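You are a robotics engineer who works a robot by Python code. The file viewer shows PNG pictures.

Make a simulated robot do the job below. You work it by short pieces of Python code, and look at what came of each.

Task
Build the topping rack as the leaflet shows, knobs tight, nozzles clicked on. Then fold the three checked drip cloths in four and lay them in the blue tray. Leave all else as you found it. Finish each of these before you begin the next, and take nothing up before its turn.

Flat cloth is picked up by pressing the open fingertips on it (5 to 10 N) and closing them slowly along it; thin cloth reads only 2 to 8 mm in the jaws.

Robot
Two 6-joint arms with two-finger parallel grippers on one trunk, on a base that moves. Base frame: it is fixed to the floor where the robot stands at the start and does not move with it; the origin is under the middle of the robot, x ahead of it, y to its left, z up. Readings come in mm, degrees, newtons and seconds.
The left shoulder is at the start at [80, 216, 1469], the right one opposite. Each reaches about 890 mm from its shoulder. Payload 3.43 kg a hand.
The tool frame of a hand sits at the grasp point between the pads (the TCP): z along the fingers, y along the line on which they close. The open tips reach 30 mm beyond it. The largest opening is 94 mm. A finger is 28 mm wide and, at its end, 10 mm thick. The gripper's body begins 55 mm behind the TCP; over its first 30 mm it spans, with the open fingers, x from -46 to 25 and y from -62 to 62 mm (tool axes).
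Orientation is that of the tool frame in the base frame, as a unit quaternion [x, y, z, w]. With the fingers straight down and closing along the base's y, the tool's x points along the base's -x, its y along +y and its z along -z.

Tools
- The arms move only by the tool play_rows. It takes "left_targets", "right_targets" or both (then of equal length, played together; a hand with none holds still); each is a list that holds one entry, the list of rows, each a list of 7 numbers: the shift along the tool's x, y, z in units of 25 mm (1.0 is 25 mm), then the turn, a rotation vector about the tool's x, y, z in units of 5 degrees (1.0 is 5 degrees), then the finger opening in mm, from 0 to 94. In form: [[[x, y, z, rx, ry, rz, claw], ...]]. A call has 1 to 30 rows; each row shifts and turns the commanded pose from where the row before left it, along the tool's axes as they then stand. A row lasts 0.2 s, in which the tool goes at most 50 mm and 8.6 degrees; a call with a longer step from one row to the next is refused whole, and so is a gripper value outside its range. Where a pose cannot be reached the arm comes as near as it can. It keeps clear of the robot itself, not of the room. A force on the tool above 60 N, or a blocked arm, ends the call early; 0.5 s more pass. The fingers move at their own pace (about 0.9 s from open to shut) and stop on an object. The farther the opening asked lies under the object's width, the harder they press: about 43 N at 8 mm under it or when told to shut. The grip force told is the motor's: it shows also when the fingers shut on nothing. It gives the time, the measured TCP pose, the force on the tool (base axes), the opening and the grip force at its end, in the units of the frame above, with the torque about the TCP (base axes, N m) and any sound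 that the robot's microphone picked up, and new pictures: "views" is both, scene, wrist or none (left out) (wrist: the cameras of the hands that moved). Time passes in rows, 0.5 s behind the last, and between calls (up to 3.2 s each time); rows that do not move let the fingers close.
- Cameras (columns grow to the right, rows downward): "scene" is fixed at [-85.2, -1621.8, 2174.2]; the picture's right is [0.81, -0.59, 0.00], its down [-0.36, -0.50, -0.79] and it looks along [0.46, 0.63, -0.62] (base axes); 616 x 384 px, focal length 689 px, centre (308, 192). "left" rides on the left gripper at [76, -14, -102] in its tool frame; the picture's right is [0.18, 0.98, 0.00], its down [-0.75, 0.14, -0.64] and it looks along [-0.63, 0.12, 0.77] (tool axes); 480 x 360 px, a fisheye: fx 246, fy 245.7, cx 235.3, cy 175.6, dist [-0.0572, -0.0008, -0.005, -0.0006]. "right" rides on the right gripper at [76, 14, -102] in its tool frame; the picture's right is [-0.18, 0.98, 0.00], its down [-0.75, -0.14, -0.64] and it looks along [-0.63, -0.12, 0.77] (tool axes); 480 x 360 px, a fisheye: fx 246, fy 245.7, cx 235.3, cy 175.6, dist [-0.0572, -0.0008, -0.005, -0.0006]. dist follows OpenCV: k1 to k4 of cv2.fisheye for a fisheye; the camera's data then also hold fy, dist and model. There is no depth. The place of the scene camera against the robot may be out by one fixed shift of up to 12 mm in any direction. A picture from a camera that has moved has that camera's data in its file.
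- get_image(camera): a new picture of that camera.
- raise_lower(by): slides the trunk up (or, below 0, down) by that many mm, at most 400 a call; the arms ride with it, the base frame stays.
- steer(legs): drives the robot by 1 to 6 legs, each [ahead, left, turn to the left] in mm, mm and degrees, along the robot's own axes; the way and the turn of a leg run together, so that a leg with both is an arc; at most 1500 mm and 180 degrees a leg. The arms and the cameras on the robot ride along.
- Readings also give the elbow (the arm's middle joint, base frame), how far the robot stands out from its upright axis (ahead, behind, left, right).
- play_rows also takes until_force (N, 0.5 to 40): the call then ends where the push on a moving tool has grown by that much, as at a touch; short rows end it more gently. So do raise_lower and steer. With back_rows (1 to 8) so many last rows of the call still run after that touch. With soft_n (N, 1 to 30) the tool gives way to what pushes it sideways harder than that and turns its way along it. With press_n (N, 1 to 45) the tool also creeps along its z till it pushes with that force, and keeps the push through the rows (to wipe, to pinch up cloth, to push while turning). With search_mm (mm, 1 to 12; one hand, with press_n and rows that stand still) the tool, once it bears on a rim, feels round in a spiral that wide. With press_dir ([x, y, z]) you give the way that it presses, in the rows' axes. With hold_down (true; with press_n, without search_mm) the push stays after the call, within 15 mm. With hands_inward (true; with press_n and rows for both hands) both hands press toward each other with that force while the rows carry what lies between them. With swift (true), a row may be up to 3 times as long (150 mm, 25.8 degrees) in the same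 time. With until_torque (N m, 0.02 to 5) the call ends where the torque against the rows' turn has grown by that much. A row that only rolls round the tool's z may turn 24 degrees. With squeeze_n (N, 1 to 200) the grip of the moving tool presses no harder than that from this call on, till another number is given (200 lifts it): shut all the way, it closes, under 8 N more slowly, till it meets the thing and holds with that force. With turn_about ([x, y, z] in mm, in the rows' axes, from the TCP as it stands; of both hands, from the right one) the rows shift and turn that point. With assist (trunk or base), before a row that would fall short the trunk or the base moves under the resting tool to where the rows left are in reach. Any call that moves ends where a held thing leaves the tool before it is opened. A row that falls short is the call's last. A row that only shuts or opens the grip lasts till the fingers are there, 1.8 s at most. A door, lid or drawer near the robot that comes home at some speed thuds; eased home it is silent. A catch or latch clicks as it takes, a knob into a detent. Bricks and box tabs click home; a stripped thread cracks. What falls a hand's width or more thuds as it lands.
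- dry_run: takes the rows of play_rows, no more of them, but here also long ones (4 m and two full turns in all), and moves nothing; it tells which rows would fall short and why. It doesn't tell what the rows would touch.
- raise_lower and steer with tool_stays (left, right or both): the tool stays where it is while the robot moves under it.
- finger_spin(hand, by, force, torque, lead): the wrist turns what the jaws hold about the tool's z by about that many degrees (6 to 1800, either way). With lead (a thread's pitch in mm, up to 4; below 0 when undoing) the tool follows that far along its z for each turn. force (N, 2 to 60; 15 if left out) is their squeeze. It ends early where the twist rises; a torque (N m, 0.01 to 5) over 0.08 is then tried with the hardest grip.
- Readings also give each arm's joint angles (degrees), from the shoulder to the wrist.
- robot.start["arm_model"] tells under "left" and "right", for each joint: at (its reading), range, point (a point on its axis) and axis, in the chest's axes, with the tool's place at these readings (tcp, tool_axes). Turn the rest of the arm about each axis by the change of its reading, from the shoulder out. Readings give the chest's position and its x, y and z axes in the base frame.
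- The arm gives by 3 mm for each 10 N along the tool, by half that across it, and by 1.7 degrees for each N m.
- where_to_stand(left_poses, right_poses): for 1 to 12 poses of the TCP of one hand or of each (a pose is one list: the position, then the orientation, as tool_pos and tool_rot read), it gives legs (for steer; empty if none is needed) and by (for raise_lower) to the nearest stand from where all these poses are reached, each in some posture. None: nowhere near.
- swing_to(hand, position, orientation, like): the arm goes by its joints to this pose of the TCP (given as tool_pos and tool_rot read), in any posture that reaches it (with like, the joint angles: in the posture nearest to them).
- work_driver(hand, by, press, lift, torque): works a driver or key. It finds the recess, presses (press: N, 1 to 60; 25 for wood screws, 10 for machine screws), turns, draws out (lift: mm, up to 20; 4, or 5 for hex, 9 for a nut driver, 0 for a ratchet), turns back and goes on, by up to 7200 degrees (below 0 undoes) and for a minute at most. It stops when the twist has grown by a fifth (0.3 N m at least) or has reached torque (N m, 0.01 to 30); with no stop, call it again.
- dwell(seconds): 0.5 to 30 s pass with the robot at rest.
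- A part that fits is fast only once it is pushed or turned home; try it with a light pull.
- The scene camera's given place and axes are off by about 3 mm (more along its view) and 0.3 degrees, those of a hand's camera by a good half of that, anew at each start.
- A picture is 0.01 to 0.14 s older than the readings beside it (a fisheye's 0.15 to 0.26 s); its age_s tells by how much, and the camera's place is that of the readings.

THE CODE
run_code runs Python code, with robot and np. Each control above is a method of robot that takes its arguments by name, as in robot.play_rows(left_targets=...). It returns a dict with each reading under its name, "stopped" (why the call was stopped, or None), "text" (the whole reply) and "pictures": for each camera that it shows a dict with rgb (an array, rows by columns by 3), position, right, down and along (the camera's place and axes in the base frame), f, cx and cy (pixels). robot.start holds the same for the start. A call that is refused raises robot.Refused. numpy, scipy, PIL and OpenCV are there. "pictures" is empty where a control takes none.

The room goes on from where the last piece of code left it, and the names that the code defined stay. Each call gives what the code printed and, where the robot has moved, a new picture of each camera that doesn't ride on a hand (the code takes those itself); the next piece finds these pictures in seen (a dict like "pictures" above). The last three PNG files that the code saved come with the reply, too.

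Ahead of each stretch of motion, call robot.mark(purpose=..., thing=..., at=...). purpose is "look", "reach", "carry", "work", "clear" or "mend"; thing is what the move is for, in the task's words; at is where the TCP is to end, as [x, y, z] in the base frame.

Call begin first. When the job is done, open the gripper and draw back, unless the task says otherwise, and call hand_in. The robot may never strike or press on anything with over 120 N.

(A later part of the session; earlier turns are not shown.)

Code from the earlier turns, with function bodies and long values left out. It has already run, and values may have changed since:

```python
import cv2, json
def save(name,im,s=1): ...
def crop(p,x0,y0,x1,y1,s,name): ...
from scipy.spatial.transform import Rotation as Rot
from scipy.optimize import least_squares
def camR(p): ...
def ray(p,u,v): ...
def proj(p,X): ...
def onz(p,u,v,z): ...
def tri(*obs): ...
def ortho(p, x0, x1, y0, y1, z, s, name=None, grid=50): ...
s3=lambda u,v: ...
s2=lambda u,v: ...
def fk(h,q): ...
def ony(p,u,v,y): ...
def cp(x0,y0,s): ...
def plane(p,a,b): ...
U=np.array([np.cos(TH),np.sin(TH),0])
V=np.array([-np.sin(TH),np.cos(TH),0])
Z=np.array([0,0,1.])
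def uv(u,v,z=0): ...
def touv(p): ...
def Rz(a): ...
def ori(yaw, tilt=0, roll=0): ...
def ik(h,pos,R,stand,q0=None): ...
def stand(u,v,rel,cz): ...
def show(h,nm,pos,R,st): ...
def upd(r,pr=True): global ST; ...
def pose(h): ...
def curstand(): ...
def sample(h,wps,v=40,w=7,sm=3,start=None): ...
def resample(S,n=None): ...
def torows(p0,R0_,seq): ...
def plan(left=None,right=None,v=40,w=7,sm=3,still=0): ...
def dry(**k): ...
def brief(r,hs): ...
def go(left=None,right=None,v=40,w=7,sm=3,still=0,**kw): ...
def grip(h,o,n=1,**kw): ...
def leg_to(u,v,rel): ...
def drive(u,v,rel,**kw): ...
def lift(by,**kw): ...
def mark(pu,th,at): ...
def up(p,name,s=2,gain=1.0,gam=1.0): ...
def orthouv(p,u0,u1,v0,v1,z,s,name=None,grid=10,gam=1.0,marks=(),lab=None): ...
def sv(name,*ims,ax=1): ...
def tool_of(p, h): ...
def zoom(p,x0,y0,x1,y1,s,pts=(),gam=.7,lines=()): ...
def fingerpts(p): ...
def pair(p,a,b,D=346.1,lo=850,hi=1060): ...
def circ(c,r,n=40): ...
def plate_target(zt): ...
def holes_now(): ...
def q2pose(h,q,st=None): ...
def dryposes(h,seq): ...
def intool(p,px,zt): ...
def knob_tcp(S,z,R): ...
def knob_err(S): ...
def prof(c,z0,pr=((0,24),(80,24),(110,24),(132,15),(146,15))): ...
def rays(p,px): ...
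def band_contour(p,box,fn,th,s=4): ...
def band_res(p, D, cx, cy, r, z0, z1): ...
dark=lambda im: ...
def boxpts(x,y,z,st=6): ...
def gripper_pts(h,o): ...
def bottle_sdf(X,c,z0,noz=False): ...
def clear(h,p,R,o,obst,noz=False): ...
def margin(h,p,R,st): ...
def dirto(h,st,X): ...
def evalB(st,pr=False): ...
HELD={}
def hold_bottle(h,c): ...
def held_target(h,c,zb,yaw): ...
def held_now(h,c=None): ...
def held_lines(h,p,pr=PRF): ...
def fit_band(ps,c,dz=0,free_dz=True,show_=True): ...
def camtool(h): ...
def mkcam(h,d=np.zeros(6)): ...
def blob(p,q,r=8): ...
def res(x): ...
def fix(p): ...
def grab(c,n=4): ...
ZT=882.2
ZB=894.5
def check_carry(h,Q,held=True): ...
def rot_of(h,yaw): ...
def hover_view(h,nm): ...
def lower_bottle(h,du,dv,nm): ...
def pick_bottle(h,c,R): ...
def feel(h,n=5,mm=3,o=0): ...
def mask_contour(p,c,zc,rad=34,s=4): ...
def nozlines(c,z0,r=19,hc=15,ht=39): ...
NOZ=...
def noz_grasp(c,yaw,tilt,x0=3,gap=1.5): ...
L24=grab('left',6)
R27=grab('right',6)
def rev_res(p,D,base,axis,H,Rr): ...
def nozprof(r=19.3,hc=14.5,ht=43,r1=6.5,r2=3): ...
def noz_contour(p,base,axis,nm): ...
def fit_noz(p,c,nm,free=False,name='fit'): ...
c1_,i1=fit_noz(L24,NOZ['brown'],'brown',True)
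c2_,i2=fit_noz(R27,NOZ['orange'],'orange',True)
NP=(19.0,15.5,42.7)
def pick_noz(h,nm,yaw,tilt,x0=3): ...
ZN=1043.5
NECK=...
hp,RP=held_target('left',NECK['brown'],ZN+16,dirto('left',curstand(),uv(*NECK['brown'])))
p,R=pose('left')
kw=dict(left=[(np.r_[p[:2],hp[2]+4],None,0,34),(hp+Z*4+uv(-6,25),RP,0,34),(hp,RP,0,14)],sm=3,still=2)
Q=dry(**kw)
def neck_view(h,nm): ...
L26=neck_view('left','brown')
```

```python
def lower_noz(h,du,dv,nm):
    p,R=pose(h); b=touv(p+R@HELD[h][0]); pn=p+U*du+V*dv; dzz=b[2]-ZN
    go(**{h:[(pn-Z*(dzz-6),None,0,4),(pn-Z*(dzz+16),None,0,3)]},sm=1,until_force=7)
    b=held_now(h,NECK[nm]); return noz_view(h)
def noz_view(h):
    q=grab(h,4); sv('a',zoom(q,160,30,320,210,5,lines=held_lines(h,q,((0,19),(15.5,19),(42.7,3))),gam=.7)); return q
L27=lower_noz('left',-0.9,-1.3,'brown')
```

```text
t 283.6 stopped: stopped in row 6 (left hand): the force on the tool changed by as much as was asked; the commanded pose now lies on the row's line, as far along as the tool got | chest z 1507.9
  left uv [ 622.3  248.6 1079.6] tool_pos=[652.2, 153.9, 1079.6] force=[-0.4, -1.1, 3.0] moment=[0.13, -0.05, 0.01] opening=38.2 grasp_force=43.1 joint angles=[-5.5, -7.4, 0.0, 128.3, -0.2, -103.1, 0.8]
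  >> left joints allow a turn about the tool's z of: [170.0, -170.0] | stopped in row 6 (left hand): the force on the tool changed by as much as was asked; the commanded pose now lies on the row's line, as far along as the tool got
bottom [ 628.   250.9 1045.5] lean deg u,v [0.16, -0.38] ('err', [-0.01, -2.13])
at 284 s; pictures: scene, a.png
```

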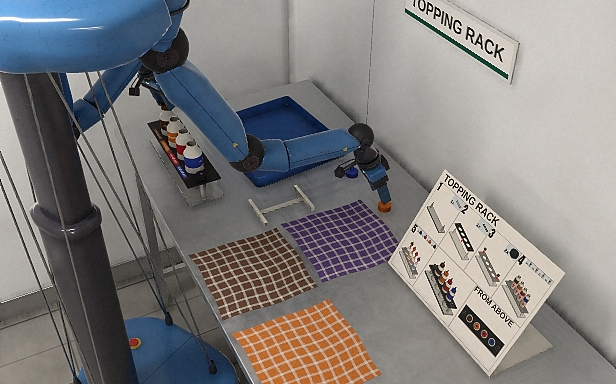

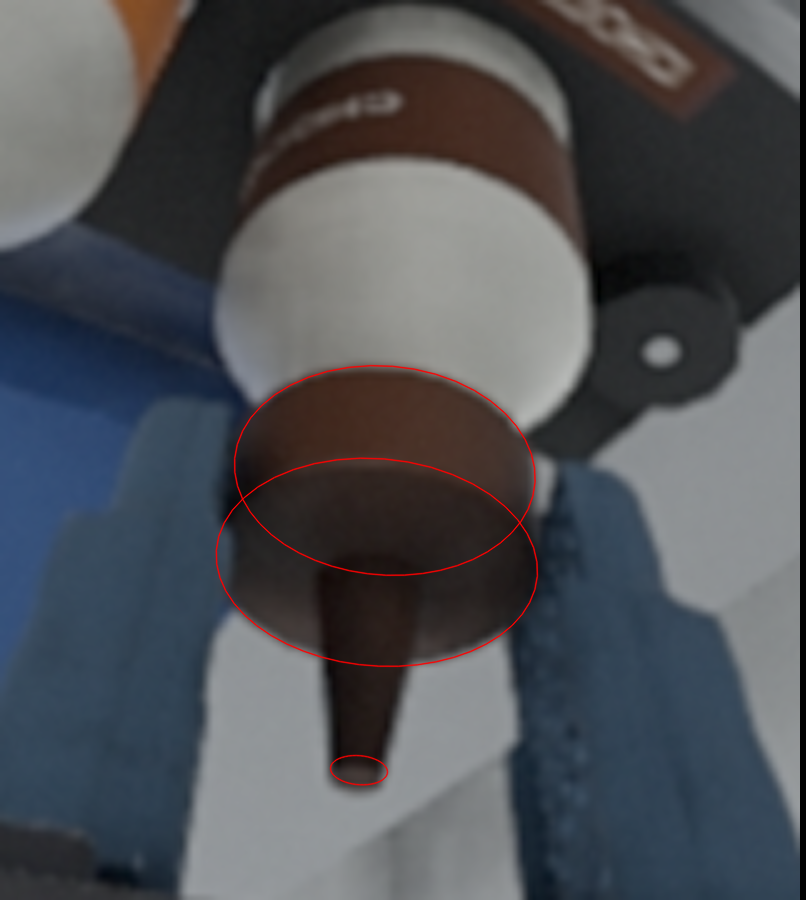

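```python
mark('work','brown nozzle',pose('left')[0]-Z*14)
r=feel('left',n=30,mm=3)
held_now('left',NECK['brown']); L28=noz_view('left')
```

```text
t 300.5 stopped: None | chest z 1508.0
  left uv [ 623.6  248.9 1079.4] tool_pos=[653.5, 154.0, 1079.4] force=[-1.7, 0.1, 7.9] moment=[0.23, -0.19, -0.05] opening=38.2 grasp_force=42.2 joint angles=[-5.2, -7.4, 0.0, 128.1, 0.3, -102.6, -0.5]
  >> left joints allow a turn about the tool's z of: [170.0, -170.0] | the left tool went since the first touch: [1.7, -0.1, 0.0]
bottom [ 629.5  251.1 1045.3] lean deg u,v [-0.17, -0.42] ('err', [1.5, -1.93])
at 300 s; pictures: scene, a.png
```

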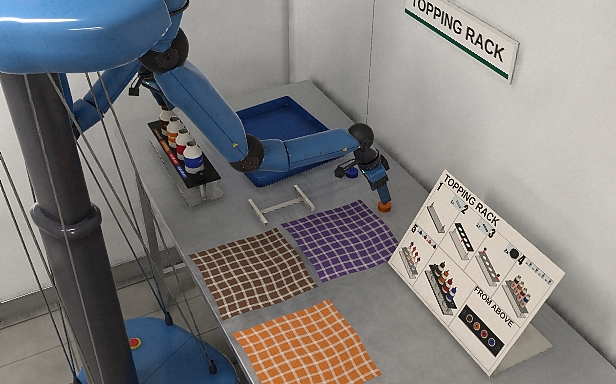

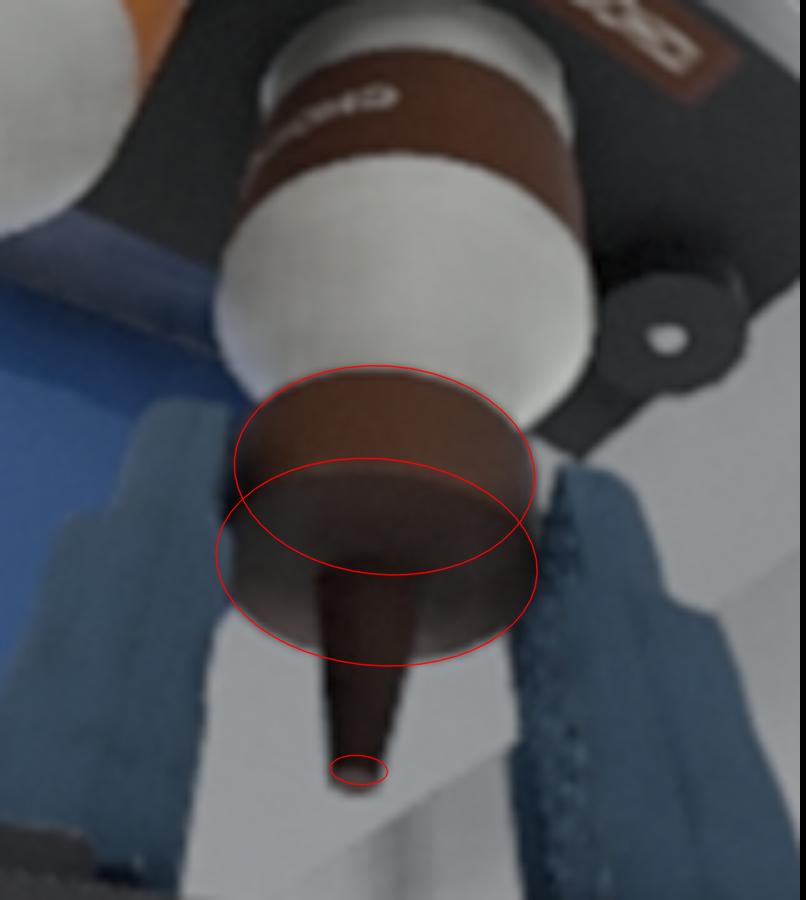

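```python
def fit_band2(p,c,z0):
    global ZT
    old=ZT; ZT=z0
    try: cn,dz=fit_band([p],c,0,False,False)
    finally: ZT=old
    return cn
ims=[]
for p in (L26,L27,L28):
    t,R=p['tool']; b=touv(t+R@HELD['left'][0]); cn=fit_band2(p,b[:2],ZB+.5); print('nozzle',b,'band centre',cn,'diff',cn-b[:2])
    ims.append(zoom(p,180,20,300,160,5,lines=prof(b[:2],ZB+.5,((77,27.3),(113,27.3),(117,27.3),(149.5,16))),gam=.7))
sv('a',*ims)
```

```text
fit [631.9 252.3] dz -0.0 med res 3.88
nozzle [ 628.6  253.  1058.4] band centre [631.9 252.3] diff [ 3.3 -0.7]
fit [617.1 253.7] dz 0.0 med res 3.97
nozzle [ 628.   250.9 1045.5] band centre [617.1 253.7] diff [-10.9   2.8]
fit [619.2 252.2] dz 0.0 med res 2.65
nozzle [ 629.5  251.1 1045.3] band centre [619.2 252.2] diff [-10.3   1.1]
at 300 s; pictures: a.png
```

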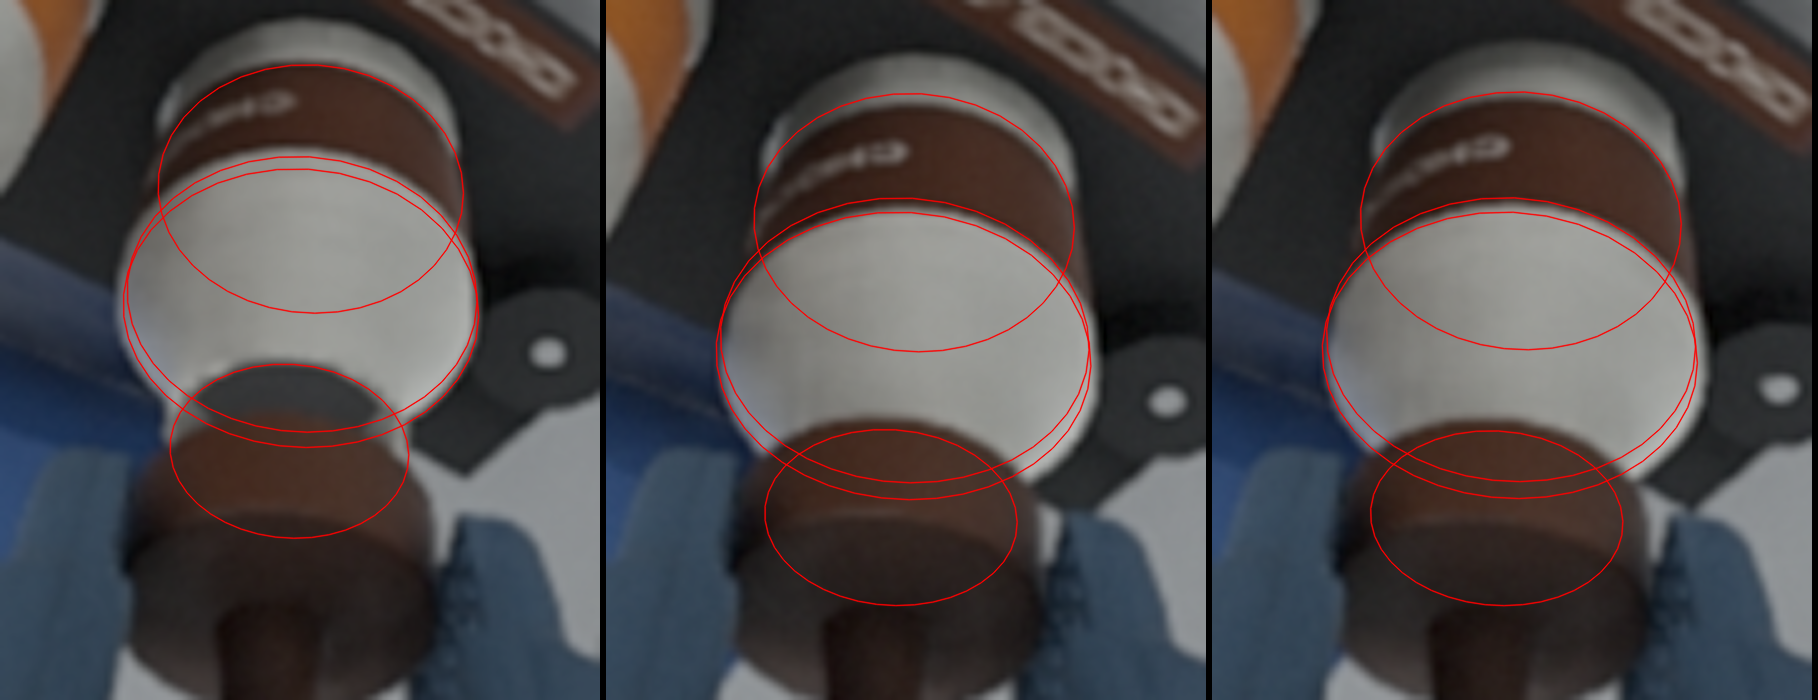

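```python
def fit_shoulder(p,c,z0=ZB+.5):
    q=proj(p,np.concatenate([circ(uv(*c,z0+h),33) for h in (108,124)])); x0,y0=np.maximum(q.min(0).astype(int),0); x1,y1=q.max(0).astype(int)+1
    o=np.asarray(p['position']); f=(uv(*c)-o)*[1,1,0]; f/=np.linalg.norm(f); l=np.cross(Z,f)
    g=p['flo'].min(2).astype(np.float32); pts=[]
    from scipy.ndimage import map_coordinates,gaussian_filter1d
    cen=proj(p,uv(*c,z0+118))
    for a in np.radians(np.arange(-96,97,4)):
        d=-f*np.cos(a)+l*np.sin(a); e=proj(p,uv(*c,z0+113)+27.3*d); n=proj(p,uv(*c,z0+113)+28.3*d)-e; n/=np.linalg.norm(n)
        s_=np.arange(-6,6.01,.25); pr=map_coordinates(g,[(e[1]+s_*n[1]),(e[0]+s_*n[0])],order=3,mode='nearest'); gr=-np.gradient(gaussian_filter1d(pr,2))
        i=gr.argmax()
        if 1<i<len(s_)-2 and pr[:i].max()-pr[i:].min()>25: pts.append(e+s_[i]*n)
    pts=np.array(pts); D=rays(p,pts); H=np.linspace(113,118,11); Rr=np.full(11,27.3)
    s=least_squares(lambda x:rev_res(p,D,uv(x[0],x[1],z0),Z,H,Rr+x[2]),[*c,0],loss='soft_l1',f_scale=.2)
    return s.x,pts,np.median(np.abs(s.fun))
def fit_held_noz(h,p,nm):
    # near bottom arc of the cap, against the white shoulder; returns base centre at the model's height
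    from scipy.ndimage import map_coordinates,gaussian_filter1d
    t,R=p['tool']; b=t+R@HELD[h][0]; o=np.asarray(p['position']); f=(b-o)*[1,1,0]; f/=np.linalg.norm(f); l=np.cross(Z,f)
    g=p['flo'].min(2).astype(np.float32); pts=[]
    for a in np.radians(np.arange(-60,61,4)):
        d=-f*np.cos(a)+l*np.sin(a); e=proj(p,b+19*d); n=proj(p,b+20*d)-e; n/=np.linalg.norm(n)
        s_=np.arange(-5,5.01,.25); pr=map_coordinates(g,[(e[1]+s_*n[1]),(e[0]+s_*n[0])],order=3); gr=np.gradient(gaussian_filter1d(pr,2)); i=gr.argmax()
        if 1<i<len(s_)-2 and pr[i:].max()-pr[:i].min()>25: pts.append(e+s_[i]*n)
    if len(pts)<8: return touv(b)
    X=np.array([touv(onz(p,*q,b[2]))[:2] for q in pts]); s=least_squares(lambda x:np.linalg.norm(X-x,axis=1)-19,touv(b)[:2],loss='soft_l1',f_scale=.2)
    return np.r_[s.x,b[2]]
def offs(h,p,nm):
    t,R=p['tool']; b0=touv(t+R@HELD[h][0]); b=fit_held_noz(h,p,nm); x,pts,e=fit_shoulder(p,b[:2])
    print('nozzle model',b0,'seen',b,'bottle',x.round(2).tolist(),'n',len(pts),'res %.2f'%e,'offset',(x[:2]-b[:2]).round(2).tolist()); return x[:2]-b[:2]
for p in (L26,L27,L28): d=offs('left',p,'brown')
```

```text
nozzle model [ 628.6  253.  1058.4] seen [ 628.3  252.5 1058.4] bottle [628.06, 251.88, 0.16] n 49 res 0.08 offset [-0.23, -0.65]
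nozzle model [ 628.   250.9 1045.5] seen [ 628.2  250.6 1045.5] bottle [629.28, 252.8, 0.29] n 49 res 0.08 offset [1.05, 2.18]
nozzle model [ 629.5  251.1 1045.3] seen [ 629.7  251.  1045.3] bottle [630.21, 252.71, 0.35] n 49 res 0.09 offset [0.51, 1.72]
at 300 s; pictures: none, as the robot has not moved
```

```python
p,R=pose('left')
go(left=[(p+Z*3.5,None,0,4),(p+Z*3.5-U*0.3+V*1.6,None,0,4)],sm=1,still=2)
L29=grab('left',5); d=offs('left',L29,'brown')
sv('a',zoom(L29,160,30,320,210,5,lines=held_lines('left',L29,((0,19),(15.5,19),(42.7,3))),gam=.7))
```

```text
t 301.4 stopped: None | chest z 1508.0
  left uv [ 623.8  250.  1079.5] tool_pos=[653.9, 155.0, 1079.5] force=[-3.3, 0.6, 1.8] moment=[-0.04, -0.69, -0.06] opening=38.2 grasp_force=43.0 joint angles=[-5.0, -7.1, 0.0, 127.9, 0.3, -103.1, 0.4]
  >> left joints allow a turn about the tool's z of: [170.0, -170.0]
nozzle model [ 629.6  251.9 1045.4] seen [ 630.   252.  1045.4] bottle [629.07, 251.99, 0.24] n 49 res 0.09 offset [-0.92, 0.02]
at 301 s; pictures: scene, a.png
```

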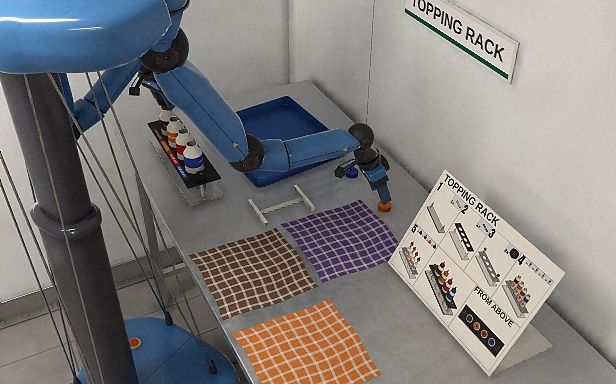

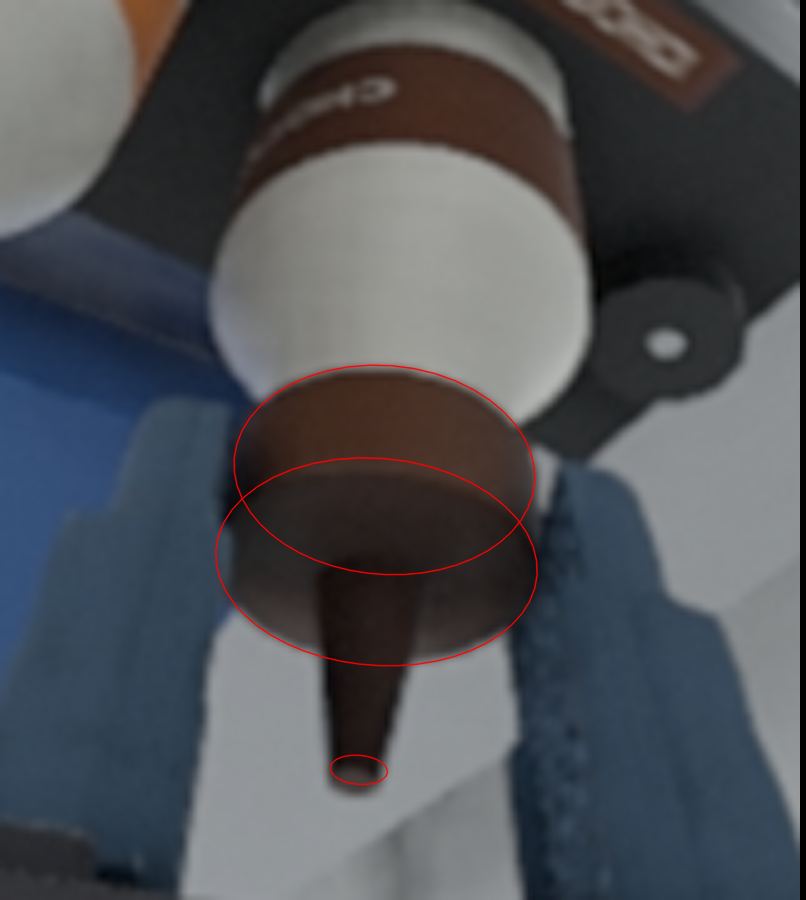

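```python
p,R=pose('left')
r=go(left=[(p-Z*24,None,0,2)],sm=1,until_force=30)
held_now('left',NECK['brown']); L30=noz_view('left'); d=offs('left',L30,'brown')
```

```text
t 304.4 stopped: stopped in row 12 (left hand): the force on the tool changed by as much as was asked; the commanded pose now lies on the row's line, as far along as the tool got | chest z 1507.7
  left uv [ 626.9  251.5 1071.5] tool_pos=[657.2, 156.1, 1071.5] force=[-0.8, 0.0, 4.0] moment=[0.05, -0.36, -0.09] opening=38.2 grasp_force=42.3 joint angles=[-5.0, -8.0, 0.0, 126.9, 0.2, -99.7, 0.4]
  >> left joints allow a turn about the tool's z of: [170.0, -170.0] | stopped in row 12 (left hand): the force on the tool changed by as much as was asked; the commanded pose now lies on the row's line, as far along as the tool got
bottom [ 633.5  254.  1037.6] lean deg u,v [-1.31, -0.7] ('err', [5.49, 0.97])
nozzle model [ 633.5  254.  1037.6] seen [ 636.1  255.5 1037.6] bottle [628.19, 252.04, 0.08] n 24 res 0.12 offset [-7.91, -3.47]
at 304 s; pictures: scene, a.png
```

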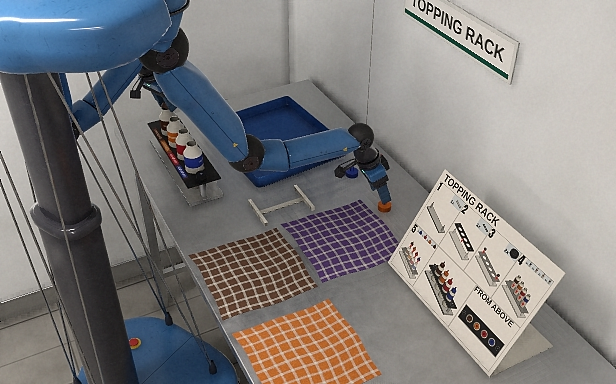

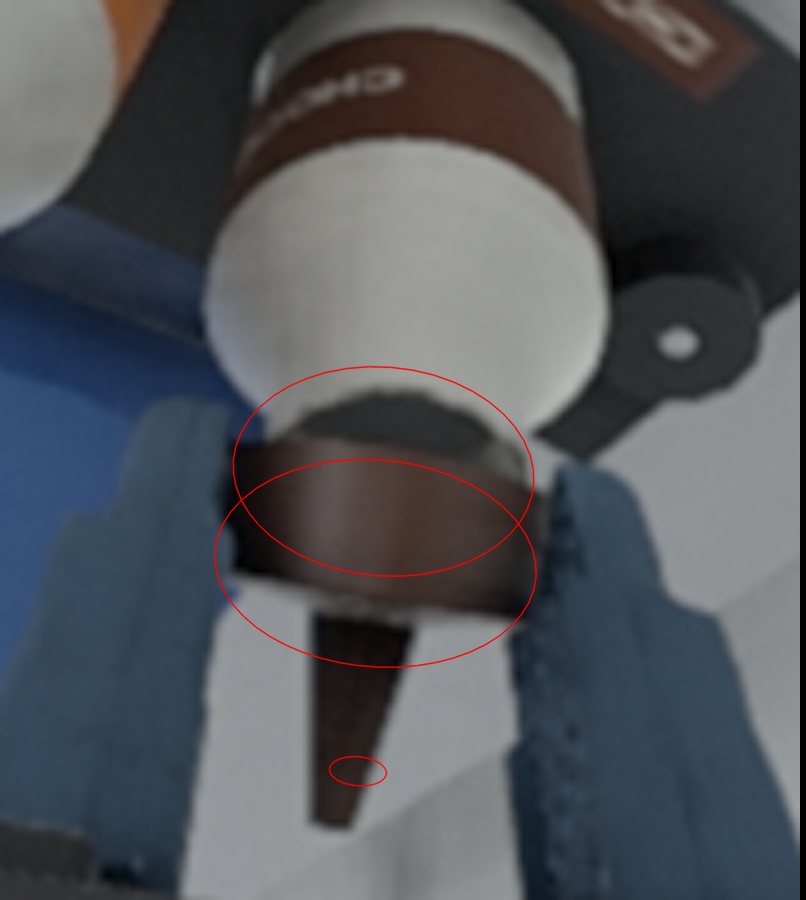

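```python
p,R=pose('left'); f=-R[:,0]*[1,1,0]; f/=np.linalg.norm(f)
mark('mend','brown nozzle',p+Z*32)
go(left=[(p+Z*12+f*2,None,0,4),(p+Z*32+f*2,None,0,10)],sm=2,still=1)
L31=grab('left',5)
sv('a',zoom(L31,150,0,330,210,5,gam=.6))
sv('b',orthouv(L26,593,663,218,288,1045.3,11,gam=1,marks=[(626.2,251,16.1),(626.2,251,14.6)],grid=5,lab=10),orthouv(L31,593,663,218,288,1045.3,11,gam=1,marks=[(626.2,251,16.1),(626.2,251,14.6)],grid=5,lab=10))
print(fit_shoulder(L31,NECK['brown'])[0])
```

```text
t 306.1 stopped: None | chest z 1508.0
  left uv [ 628.6  252.3 1102.7] tool_pos=[659.0, 156.6, 1102.7] force=[0.1, -0.3, 0.4] moment=[0.1, -0.27, -0.09] opening=38.2 grasp_force=42.6 joint angles=[-5.1, -5.4, 0.0, 130.5, 0.1, -106.0, 0.4]
  >> left joints allow a turn about the tool's z of: [170.0, -170.0]
[630.  251.8   0.5]
at 306 s; pictures: scene, a.png, b.png
```

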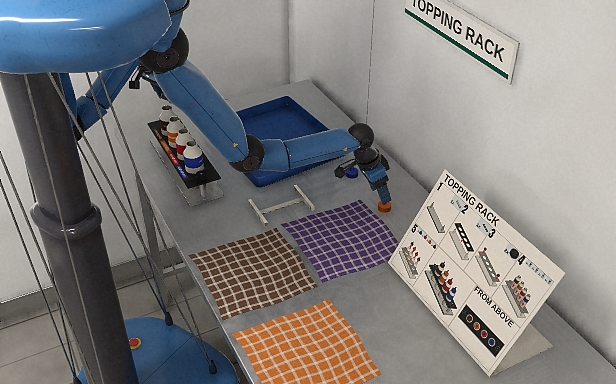

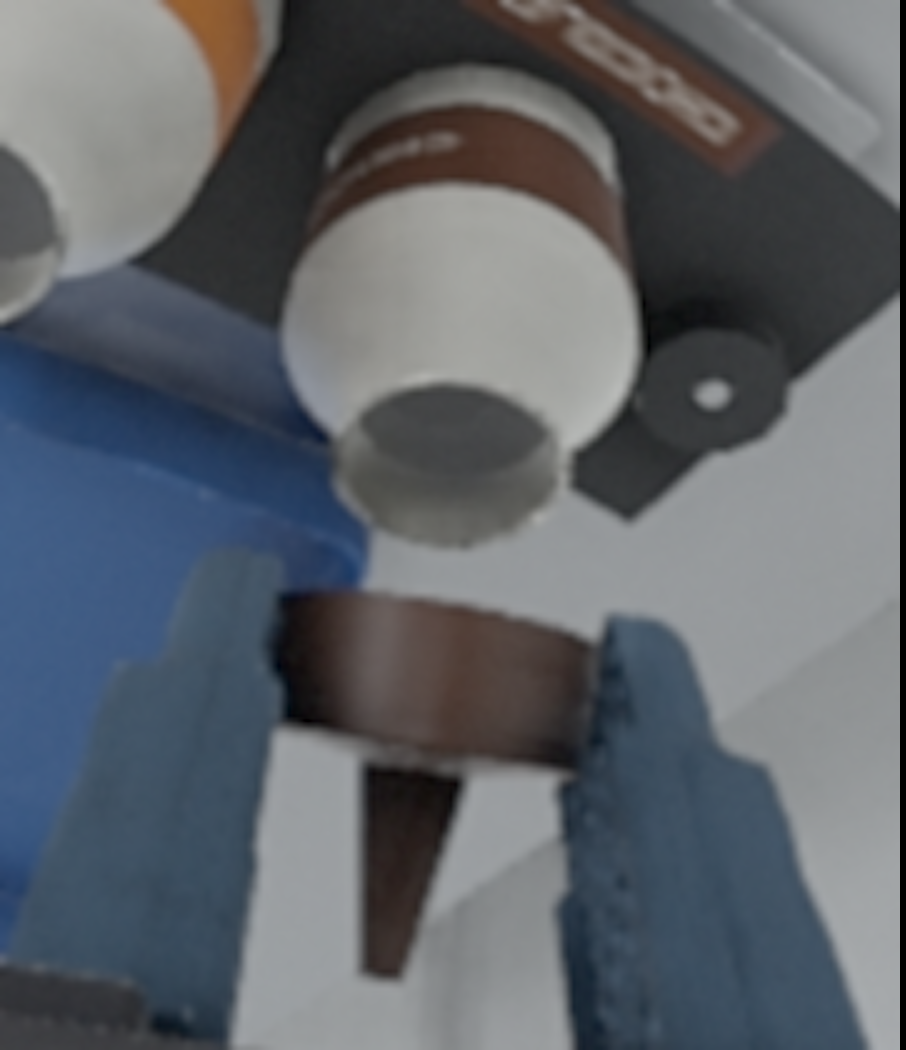

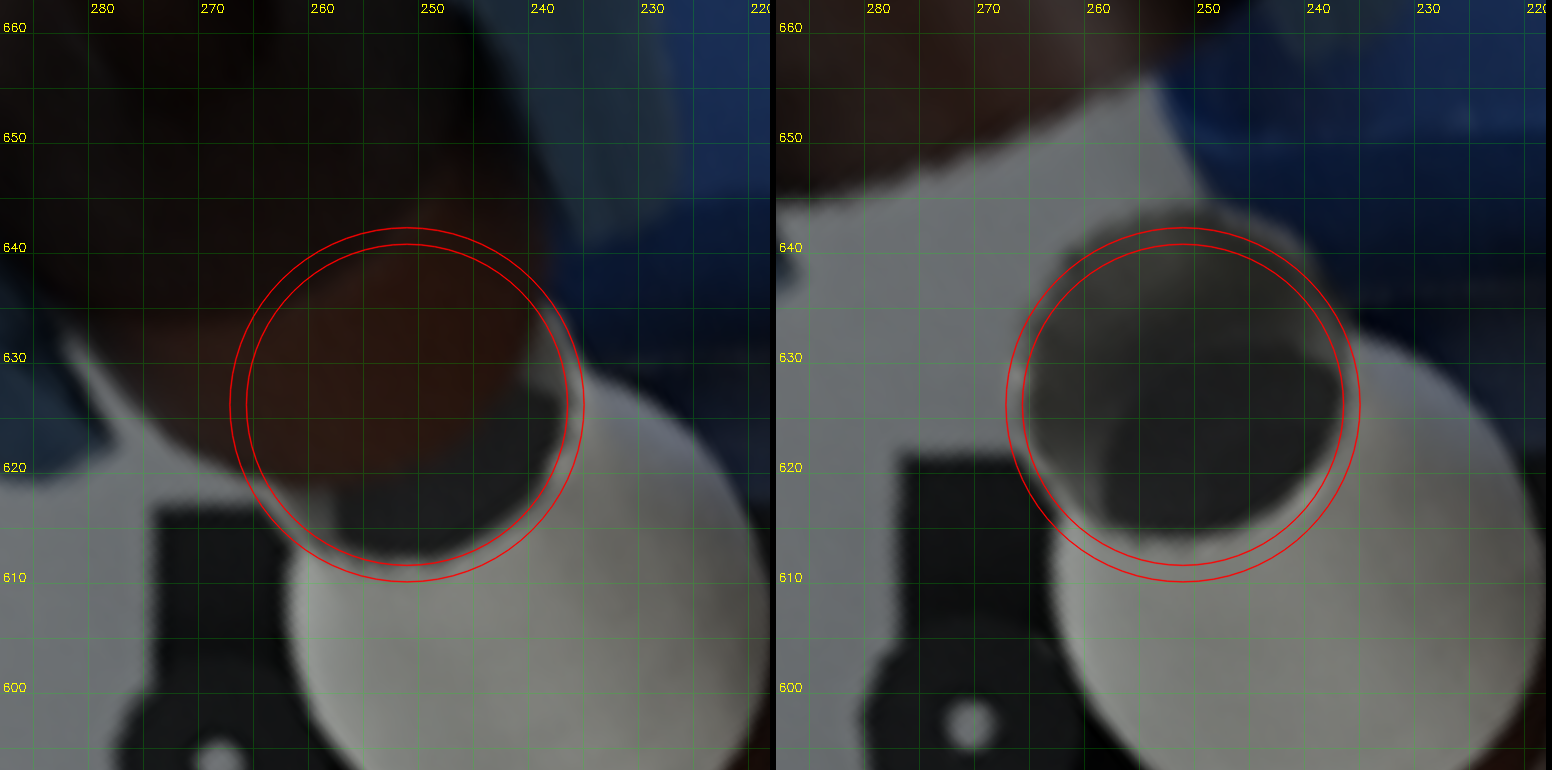

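```python
p,R=pose('left'); g=uv(575,400,938)
kw=dict(left=[(uv(575,400,1098),None,0,36),(g,None,0,34)]); Q=dry(**kw); check_carry('left',Q,False)
mark('mend','brown nozzle',g-Z*20)
go(**kw)
p,R=pose('left')
go(left=[(p-Z*20,None,0,3)],sm=1,until_force=5)
L32=grab('left',3); sv('a',zoom(L32,150,40,330,210,5,gam=.6))
```

```text
rows 12
every row is in reach
28 26 28 50 78 92 91 82 79 68 67 67
t 308.8 stopped: None | chest z 1508.0
  left uv [574.7 399.6 937. ] tool_pos=[627.5, 310.3, 937.0] force=[-1.5, -0.4, 2.1] moment=[0.18, -0.36, 0.1] opening=38.2 grasp_force=42.5 joint angles=[23.2, -4.0, 0.0, 98.3, 9.3, -77.5, -28.6]
  >> left joints allow a turn about the tool's z of: [140.0, -200.0]
t 311.0 stopped: stopped in row 7 (left hand): the force on the tool changed by as much as was asked; the commanded pose now lies on the row's line, as far along as the tool got | chest z 1507.9
  left uv [574.9 400.5 922.3] tool_pos=[627.8, 311.1, 922.3] force=[-0.6, 0.0, 1.1] moment=[0.13, -0.3, 0.03] opening=38.2 grasp_force=42.6 joint angles=[23.3, -3.8, 0.0, 95.4, 9.6, -74.7, -29.2]
  >> left joints allow a turn about the tool's z of: [140.0, -200.0] | stopped in row 7 (left hand): the force on the tool changed by as much as was asked; the commanded pose now lies on the row's line, as far along as the tool got
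at 311 s; pictures: scene, a.png
```

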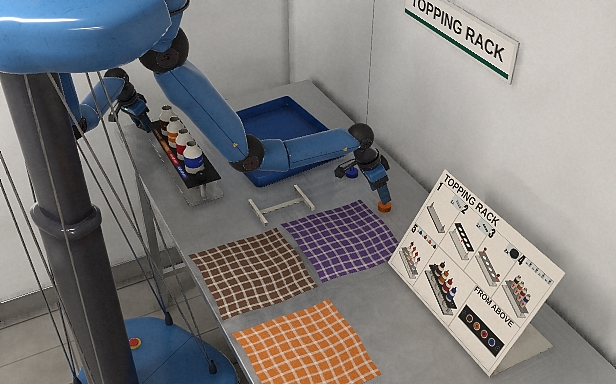

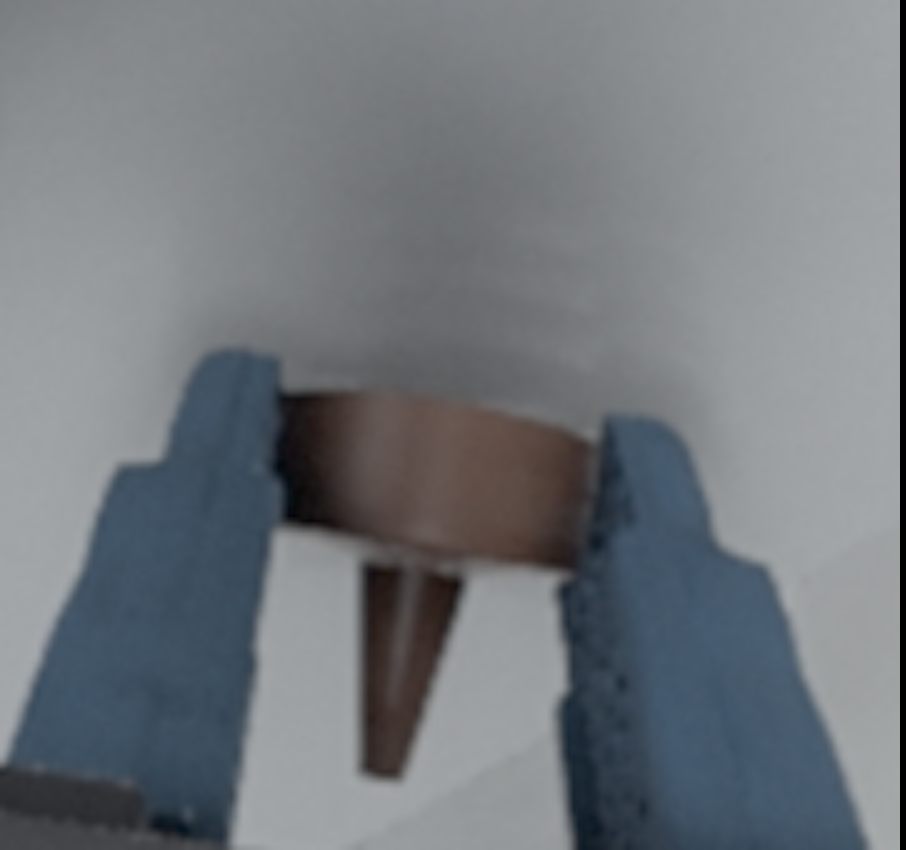

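```python
grip('left',48,n=4)
L33=grab('left',5)
c,im=fit_noz(L33,touv(pose('left')[0])[:2]+[-2,-1],'brown'); sv('a',zoom(L33,150,40,330,210,5,gam=.6),im)
```

```text
t 312.1 stopped: None | chest z 1508.0
  left uv [574.8 399.5 921.6] tool_pos=[627.5, 310.2, 921.6] force=[-2.2, -0.8, 0.4] moment=[0.24, -0.52, -0.01] opening=48.2 grasp_force=0.1 joint angles=[23.3, -3.9, 0.0, 95.4, 9.6, -74.6, -29.1]
  >> left joints allow a turn about the tool's z of: [140.0, -200.0]
brown [561.31, 398.6] res 0.42
at 312 s; pictures: scene, a.png
```

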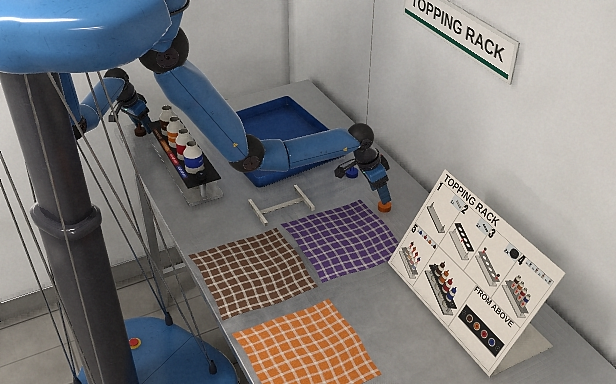

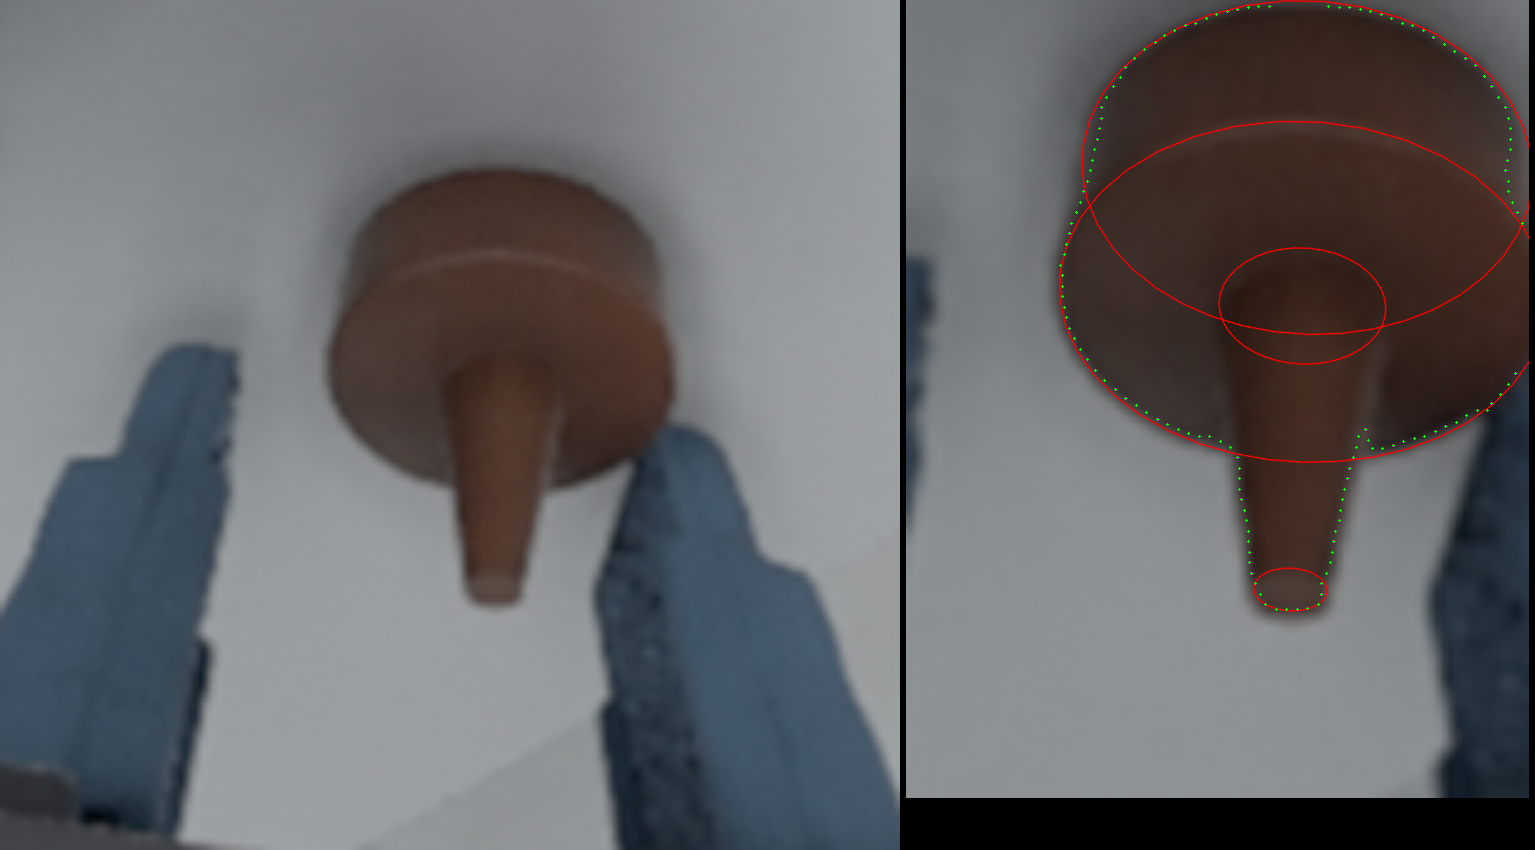

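```python
c,im=fit_noz(L33,c,'brown'); NOZ['brown']=c
p,R=pose('left'); yw=np.degrees(np.arctan2(-R[0,1],R[1,1]))
g,Rg=noz_grasp(c,yw,18,x0=5,gap=1.0)
lat=(g-p)@R[:,1]
go(left=[(p+R[:,1]*lat,Rg,54,5),(g+Z*2,Rg,52,8),(g,Rg,52,4)],sm=2)
grip('left',0,n=2)
L34=grab('left',5); t,R=pose('left')
c,im=fit_noz(L34,c,'brown'); HELD['left']=(R.T@(uv(*c,ZT)-t),R.T@Z,R.copy()); print(HELD['left'][0])
print(fit_held_noz('left',L34,'brown'))
sv('a',im,zoom(L34,150,60,330,220,4))
```

```text
brown [561.55, 398.69] res 0.42
t 313.4 stopped: None | chest z 1508.0
  left uv [558.1 397.7 916.2] tool_pos=[610.7, 310.8, 916.2] force=[-1.1, 0.7, 1.5] moment=[0.02, -0.36, 0.01] opening=53.2 grasp_force=0.1 joint angles=[24.7, -5.1, 0.0, 96.0, 8.8, -75.4, -30.5]
  >> left joints allow a turn about the tool's z of: [140.0, -200.0]
t 314.6 stopped: None | chest z 1508.0
  left uv [557.3 397.3 916.6] tool_pos=[609.9, 310.6, 916.6] force=[-1.1, 0.2, 1.6] moment=[-0.01, -0.33, -0.06] opening=38.8 grasp_force=43.6 joint angles=[24.7, -5.2, 0.0, 96.1, 8.8, -75.5, -30.6]
  >> left joints allow a turn about the tool's z of: [140.0, -200.0]
brown [561.06, 398.97] res 0.72
[ 6.5 -0.1 34. ]
[561.2 398.6 882.2]
at 315 s; pictures: scene, a.png
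```

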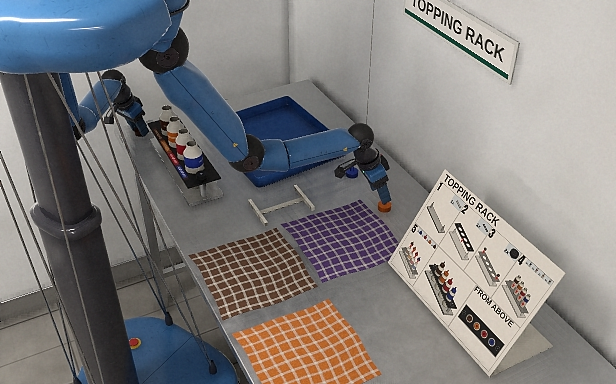

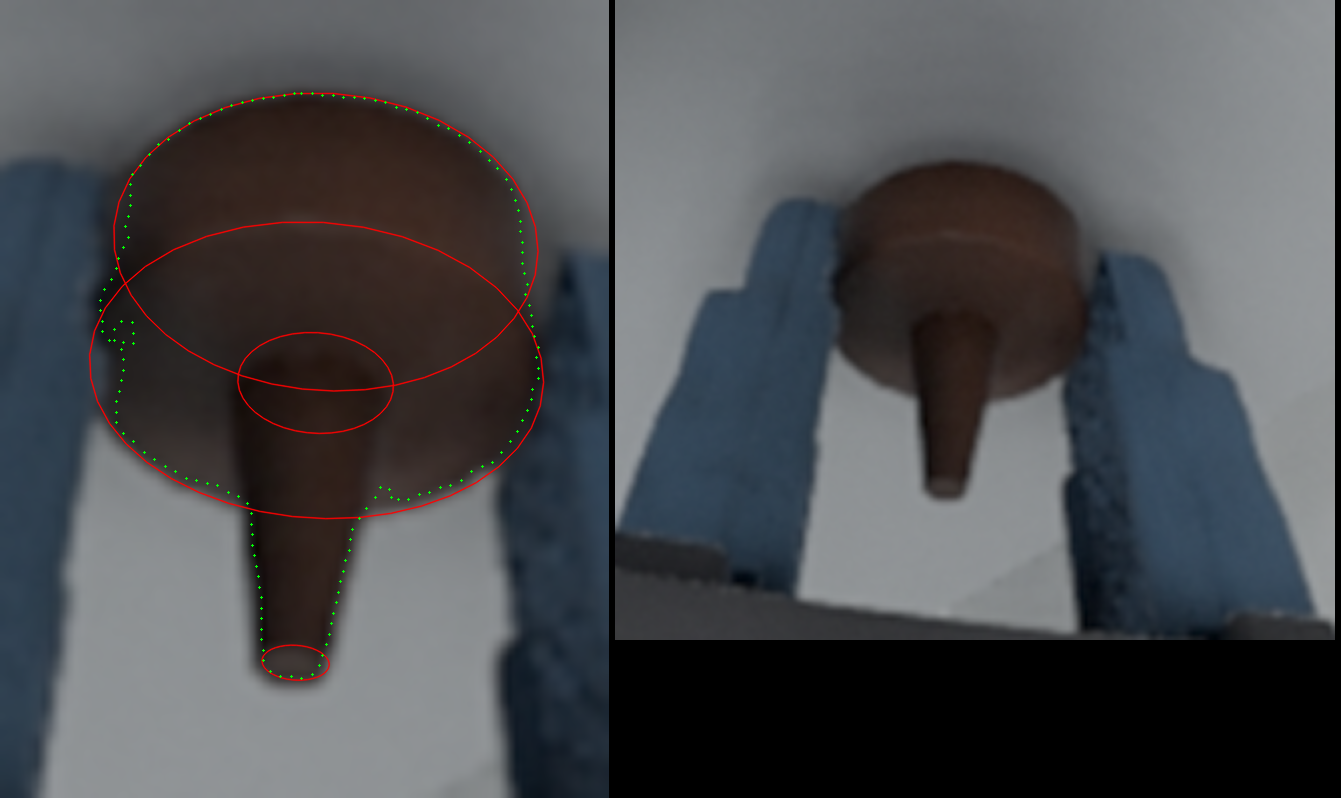

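```python
ZN=1045.0; ALPHA=13
def fwd(yaw): return Rz(yaw)@np.array([1.,0,0])
def noz_pose(h,N,yaw,s,hh,al):
    BT,AX,R0_=HELD[h]; y0=np.degrees(np.arctan2(-R0_[0,1],R0_[1,1])); R=Rz(yaw-y0)@R0_
    l=np.cross(Z,fwd(yaw)); R=Rot.from_rotvec(-l*np.radians(al)).as_matrix()@R
    return uv(*N,ZN+hh)+fwd(yaw)*s-R@BT,R
NECK['brown']=np.array([627.8,250.9]); YN=dirto('left',curstand(),uv(*NECK['brown']))
hp,RP=noz_pose('left',NECK['brown'],YN,-3.5,20,ALPHA); print('hand tilt',np.degrees(np.arccos(-RP[2,2])))
p,R=pose('left')
kw=dict(left=[(np.r_[p[:2],hp[2]+2],None,0,34),(hp+Z*2+uv(-8,22),RP,0,34),(hp,RP,0,14)],sm=3,still=2)
Q=dry(**kw); check_carry('left',Q)
mark('carry','brown nozzle',hp-Z*30)
go(**kw)
from scipy.ndimage import map_coordinates,gaussian_filter1d
def fit_rim(p,c,z):
    # inner edge of the rim on the camera's side: dark bore to bright rim
    o=np.asarray(p['position']); g=p['flo'].mean(2).astype(np.float32); c=np.array(c,float)
    for it in range(2):
        b=uv(*c,z); f=(b-o)*[1,1,0]; f/=np.linalg.norm(f); l=np.cross(Z,f); pts=[]
        for a in np.radians(np.arange(-52,53,4)):
            d=-f*np.cos(a)+l*np.sin(a); s_=np.arange(-4.5,4.5,.1) if it==0 else np.arange(-2,2,.1); X=b+(14.6+s_)[:,None]*d; q=proj(p,X)
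            pr=map_coordinates(g,[q[:,1],q[:,0]],order=3); gr=np.gradient(gaussian_filter1d(pr,4)); i=gr.argmax()
            if 1<i<len(s_)-2 and pr[i:].max()-pr[:i].min()>20: pts.append(touv(X[i])[:2])
        pts=np.array(pts); s=least_squares(lambda x:np.linalg.norm(pts-x,axis=1)-14.6,c,loss='soft_l1',f_scale=.2); c=s.x
    return c,len(pts),np.median(np.abs(s.fun))
def neck_view(h,nm):
    b=held_now(h,NECK[nm]); p=grab(h,6); c,n,e=fit_rim(p,NECK[nm],ZN); print('rim',c.round(2).tolist(),n,round(e,2),'shoulder',fit_shoulder(p,NECK[nm])[0])
    L=held_lines(h,p,((0,19),(15.5,19),(42.7,3)))
    q=proj(p,np.concatenate(L+[circ(uv(*c,ZN-15),28)])); x0,y0=np.maximum(q.min(0).astype(int)-12,0); x1,y1=q.max(0).astype(int)+12
    sv('a',orthouv(p,c[0]-35,c[0]+35,c[1]-35,c[1]+35,ZN,11,gam=.8,marks=[(*c,16.1),(*c,14.6)],grid=5,lab=10),zoom(p,x0,y0,x1,y1,5,lines=L+[circ(uv(*c,ZN),16)],gam=.7))
    return p,c
L35,N=neck_view('left','brown')
```

```text
hand tilt 30.652201068567546
rows 16
every row is in reach
71/105/z891 71/105/z914 76/105/z945 86/105/z977 90/105/z1009 100/104/z1039 95/92/z1059 74/67/z1066 46/35/z1066 26/4/z1066 24/-24/z1067 24/-43/z1066 26/-50/z1065 26/-50/z1065 26/-50/z1065 26/-50/z1065
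t 317.9 stopped: None | chest z 1508.0
  left uv [ 614.1  245.3 1097.2] tool_pos=[643.6, 151.8, 1097.2] force=[-1.5, 0.1, 0.8] moment=[0.07, -0.3, 0.0] opening=38.8 grasp_force=42.8 joint angles=[-5.5, -15.8, 0.0, 135.4, -0.3, -89.1, 0.0]
  >> left joints allow a turn about the tool's z of: [170.0, -170.0]
bottom [ 624.8  249.8 1064.6] lean deg u,v [-11.75, -4.95] ('err', [-2.95, -1.13])
rim [626.99, 249.83] 27 0.21 shoulder [629.2 251.7   0.4]
at 318 s; pictures: scene, a.png
```

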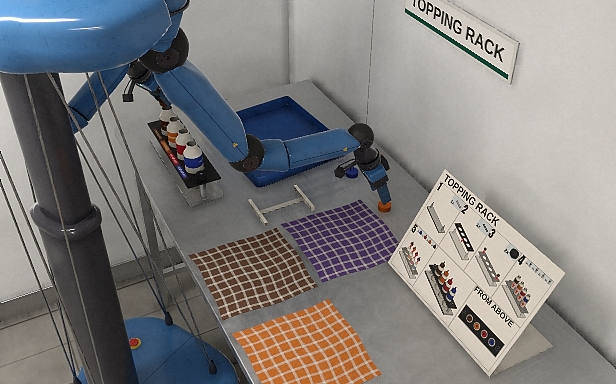

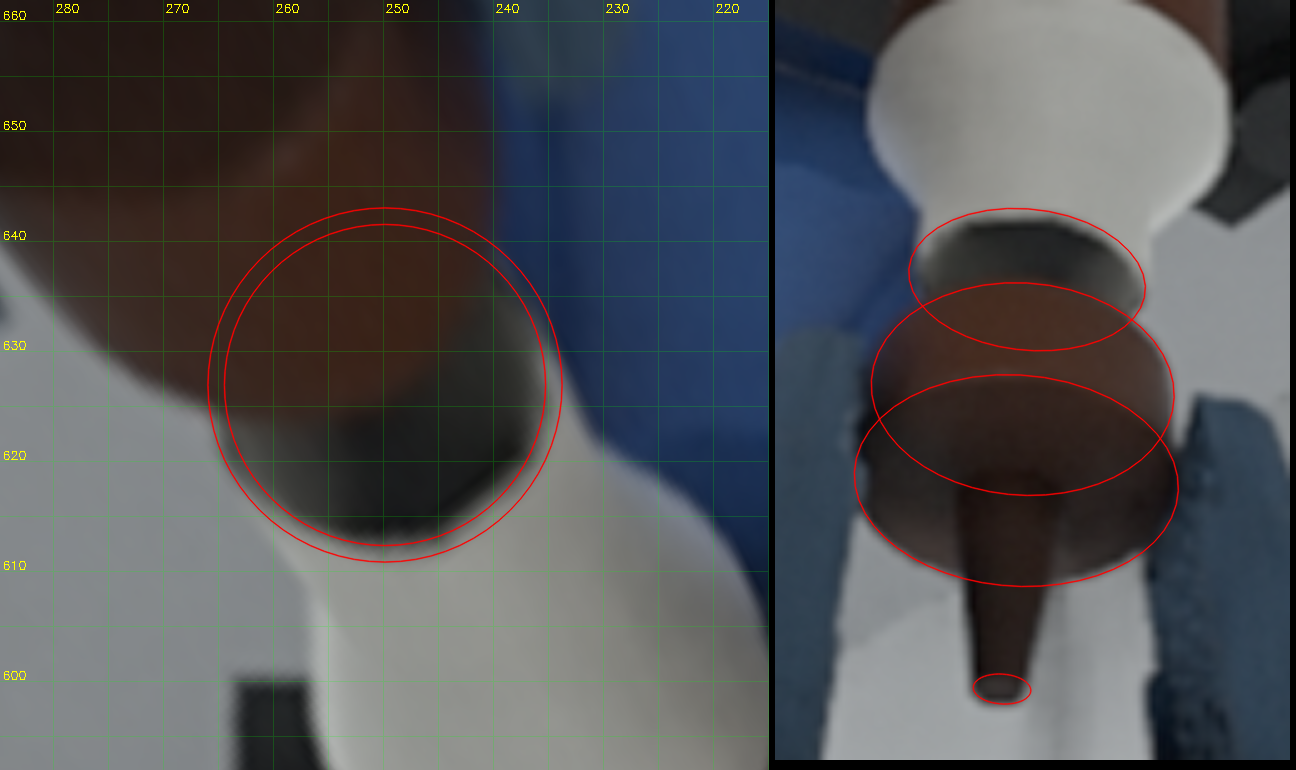

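```python
N=np.array([627.9,251.2]); NECK['brown']=N
mark('work','brown nozzle',noz_pose('left',N,YN,0,-12,0)[0])
a=noz_pose('left',N,YN,-4,8,ALPHA); b=noz_pose('left',N,YN,-4,-3,ALPHA)
go(left=[(*a,0,4),(*b,0,2.5)],sm=1,until_force=5)
held_now('left',N); L36=noz_view('left')
```

```text
t 320.6 stopped: stopped in row 8 (left hand): the force on the tool changed by as much as was asked; the commanded pose now lies on the row's line, as far along as the tool got | chest z 1508.0
  left uv [ 612.9  245.  1075.9] tool_pos=[642.4, 151.7, 1075.9] force=[-1.1, -0.9, 3.6] moment=[0.28, -0.19, 0.0] opening=38.8 grasp_force=42.9 joint angles=[-5.2, -17.6, 0.0, 132.6, 0.2, -84.2, -0.1]
  >> left joints allow a turn about the tool's z of: [170.0, -170.0] | stopped in row 8 (left hand): the force on the tool changed by as much as was asked; the commanded pose now lies on the row's line, as far along as the tool got
bottom [ 623.9  249.4 1043.3] lean deg u,v [-12.15, -4.82] ('err', [-4.0, -1.78])
at 321 s; pictures: scene, a.png
```

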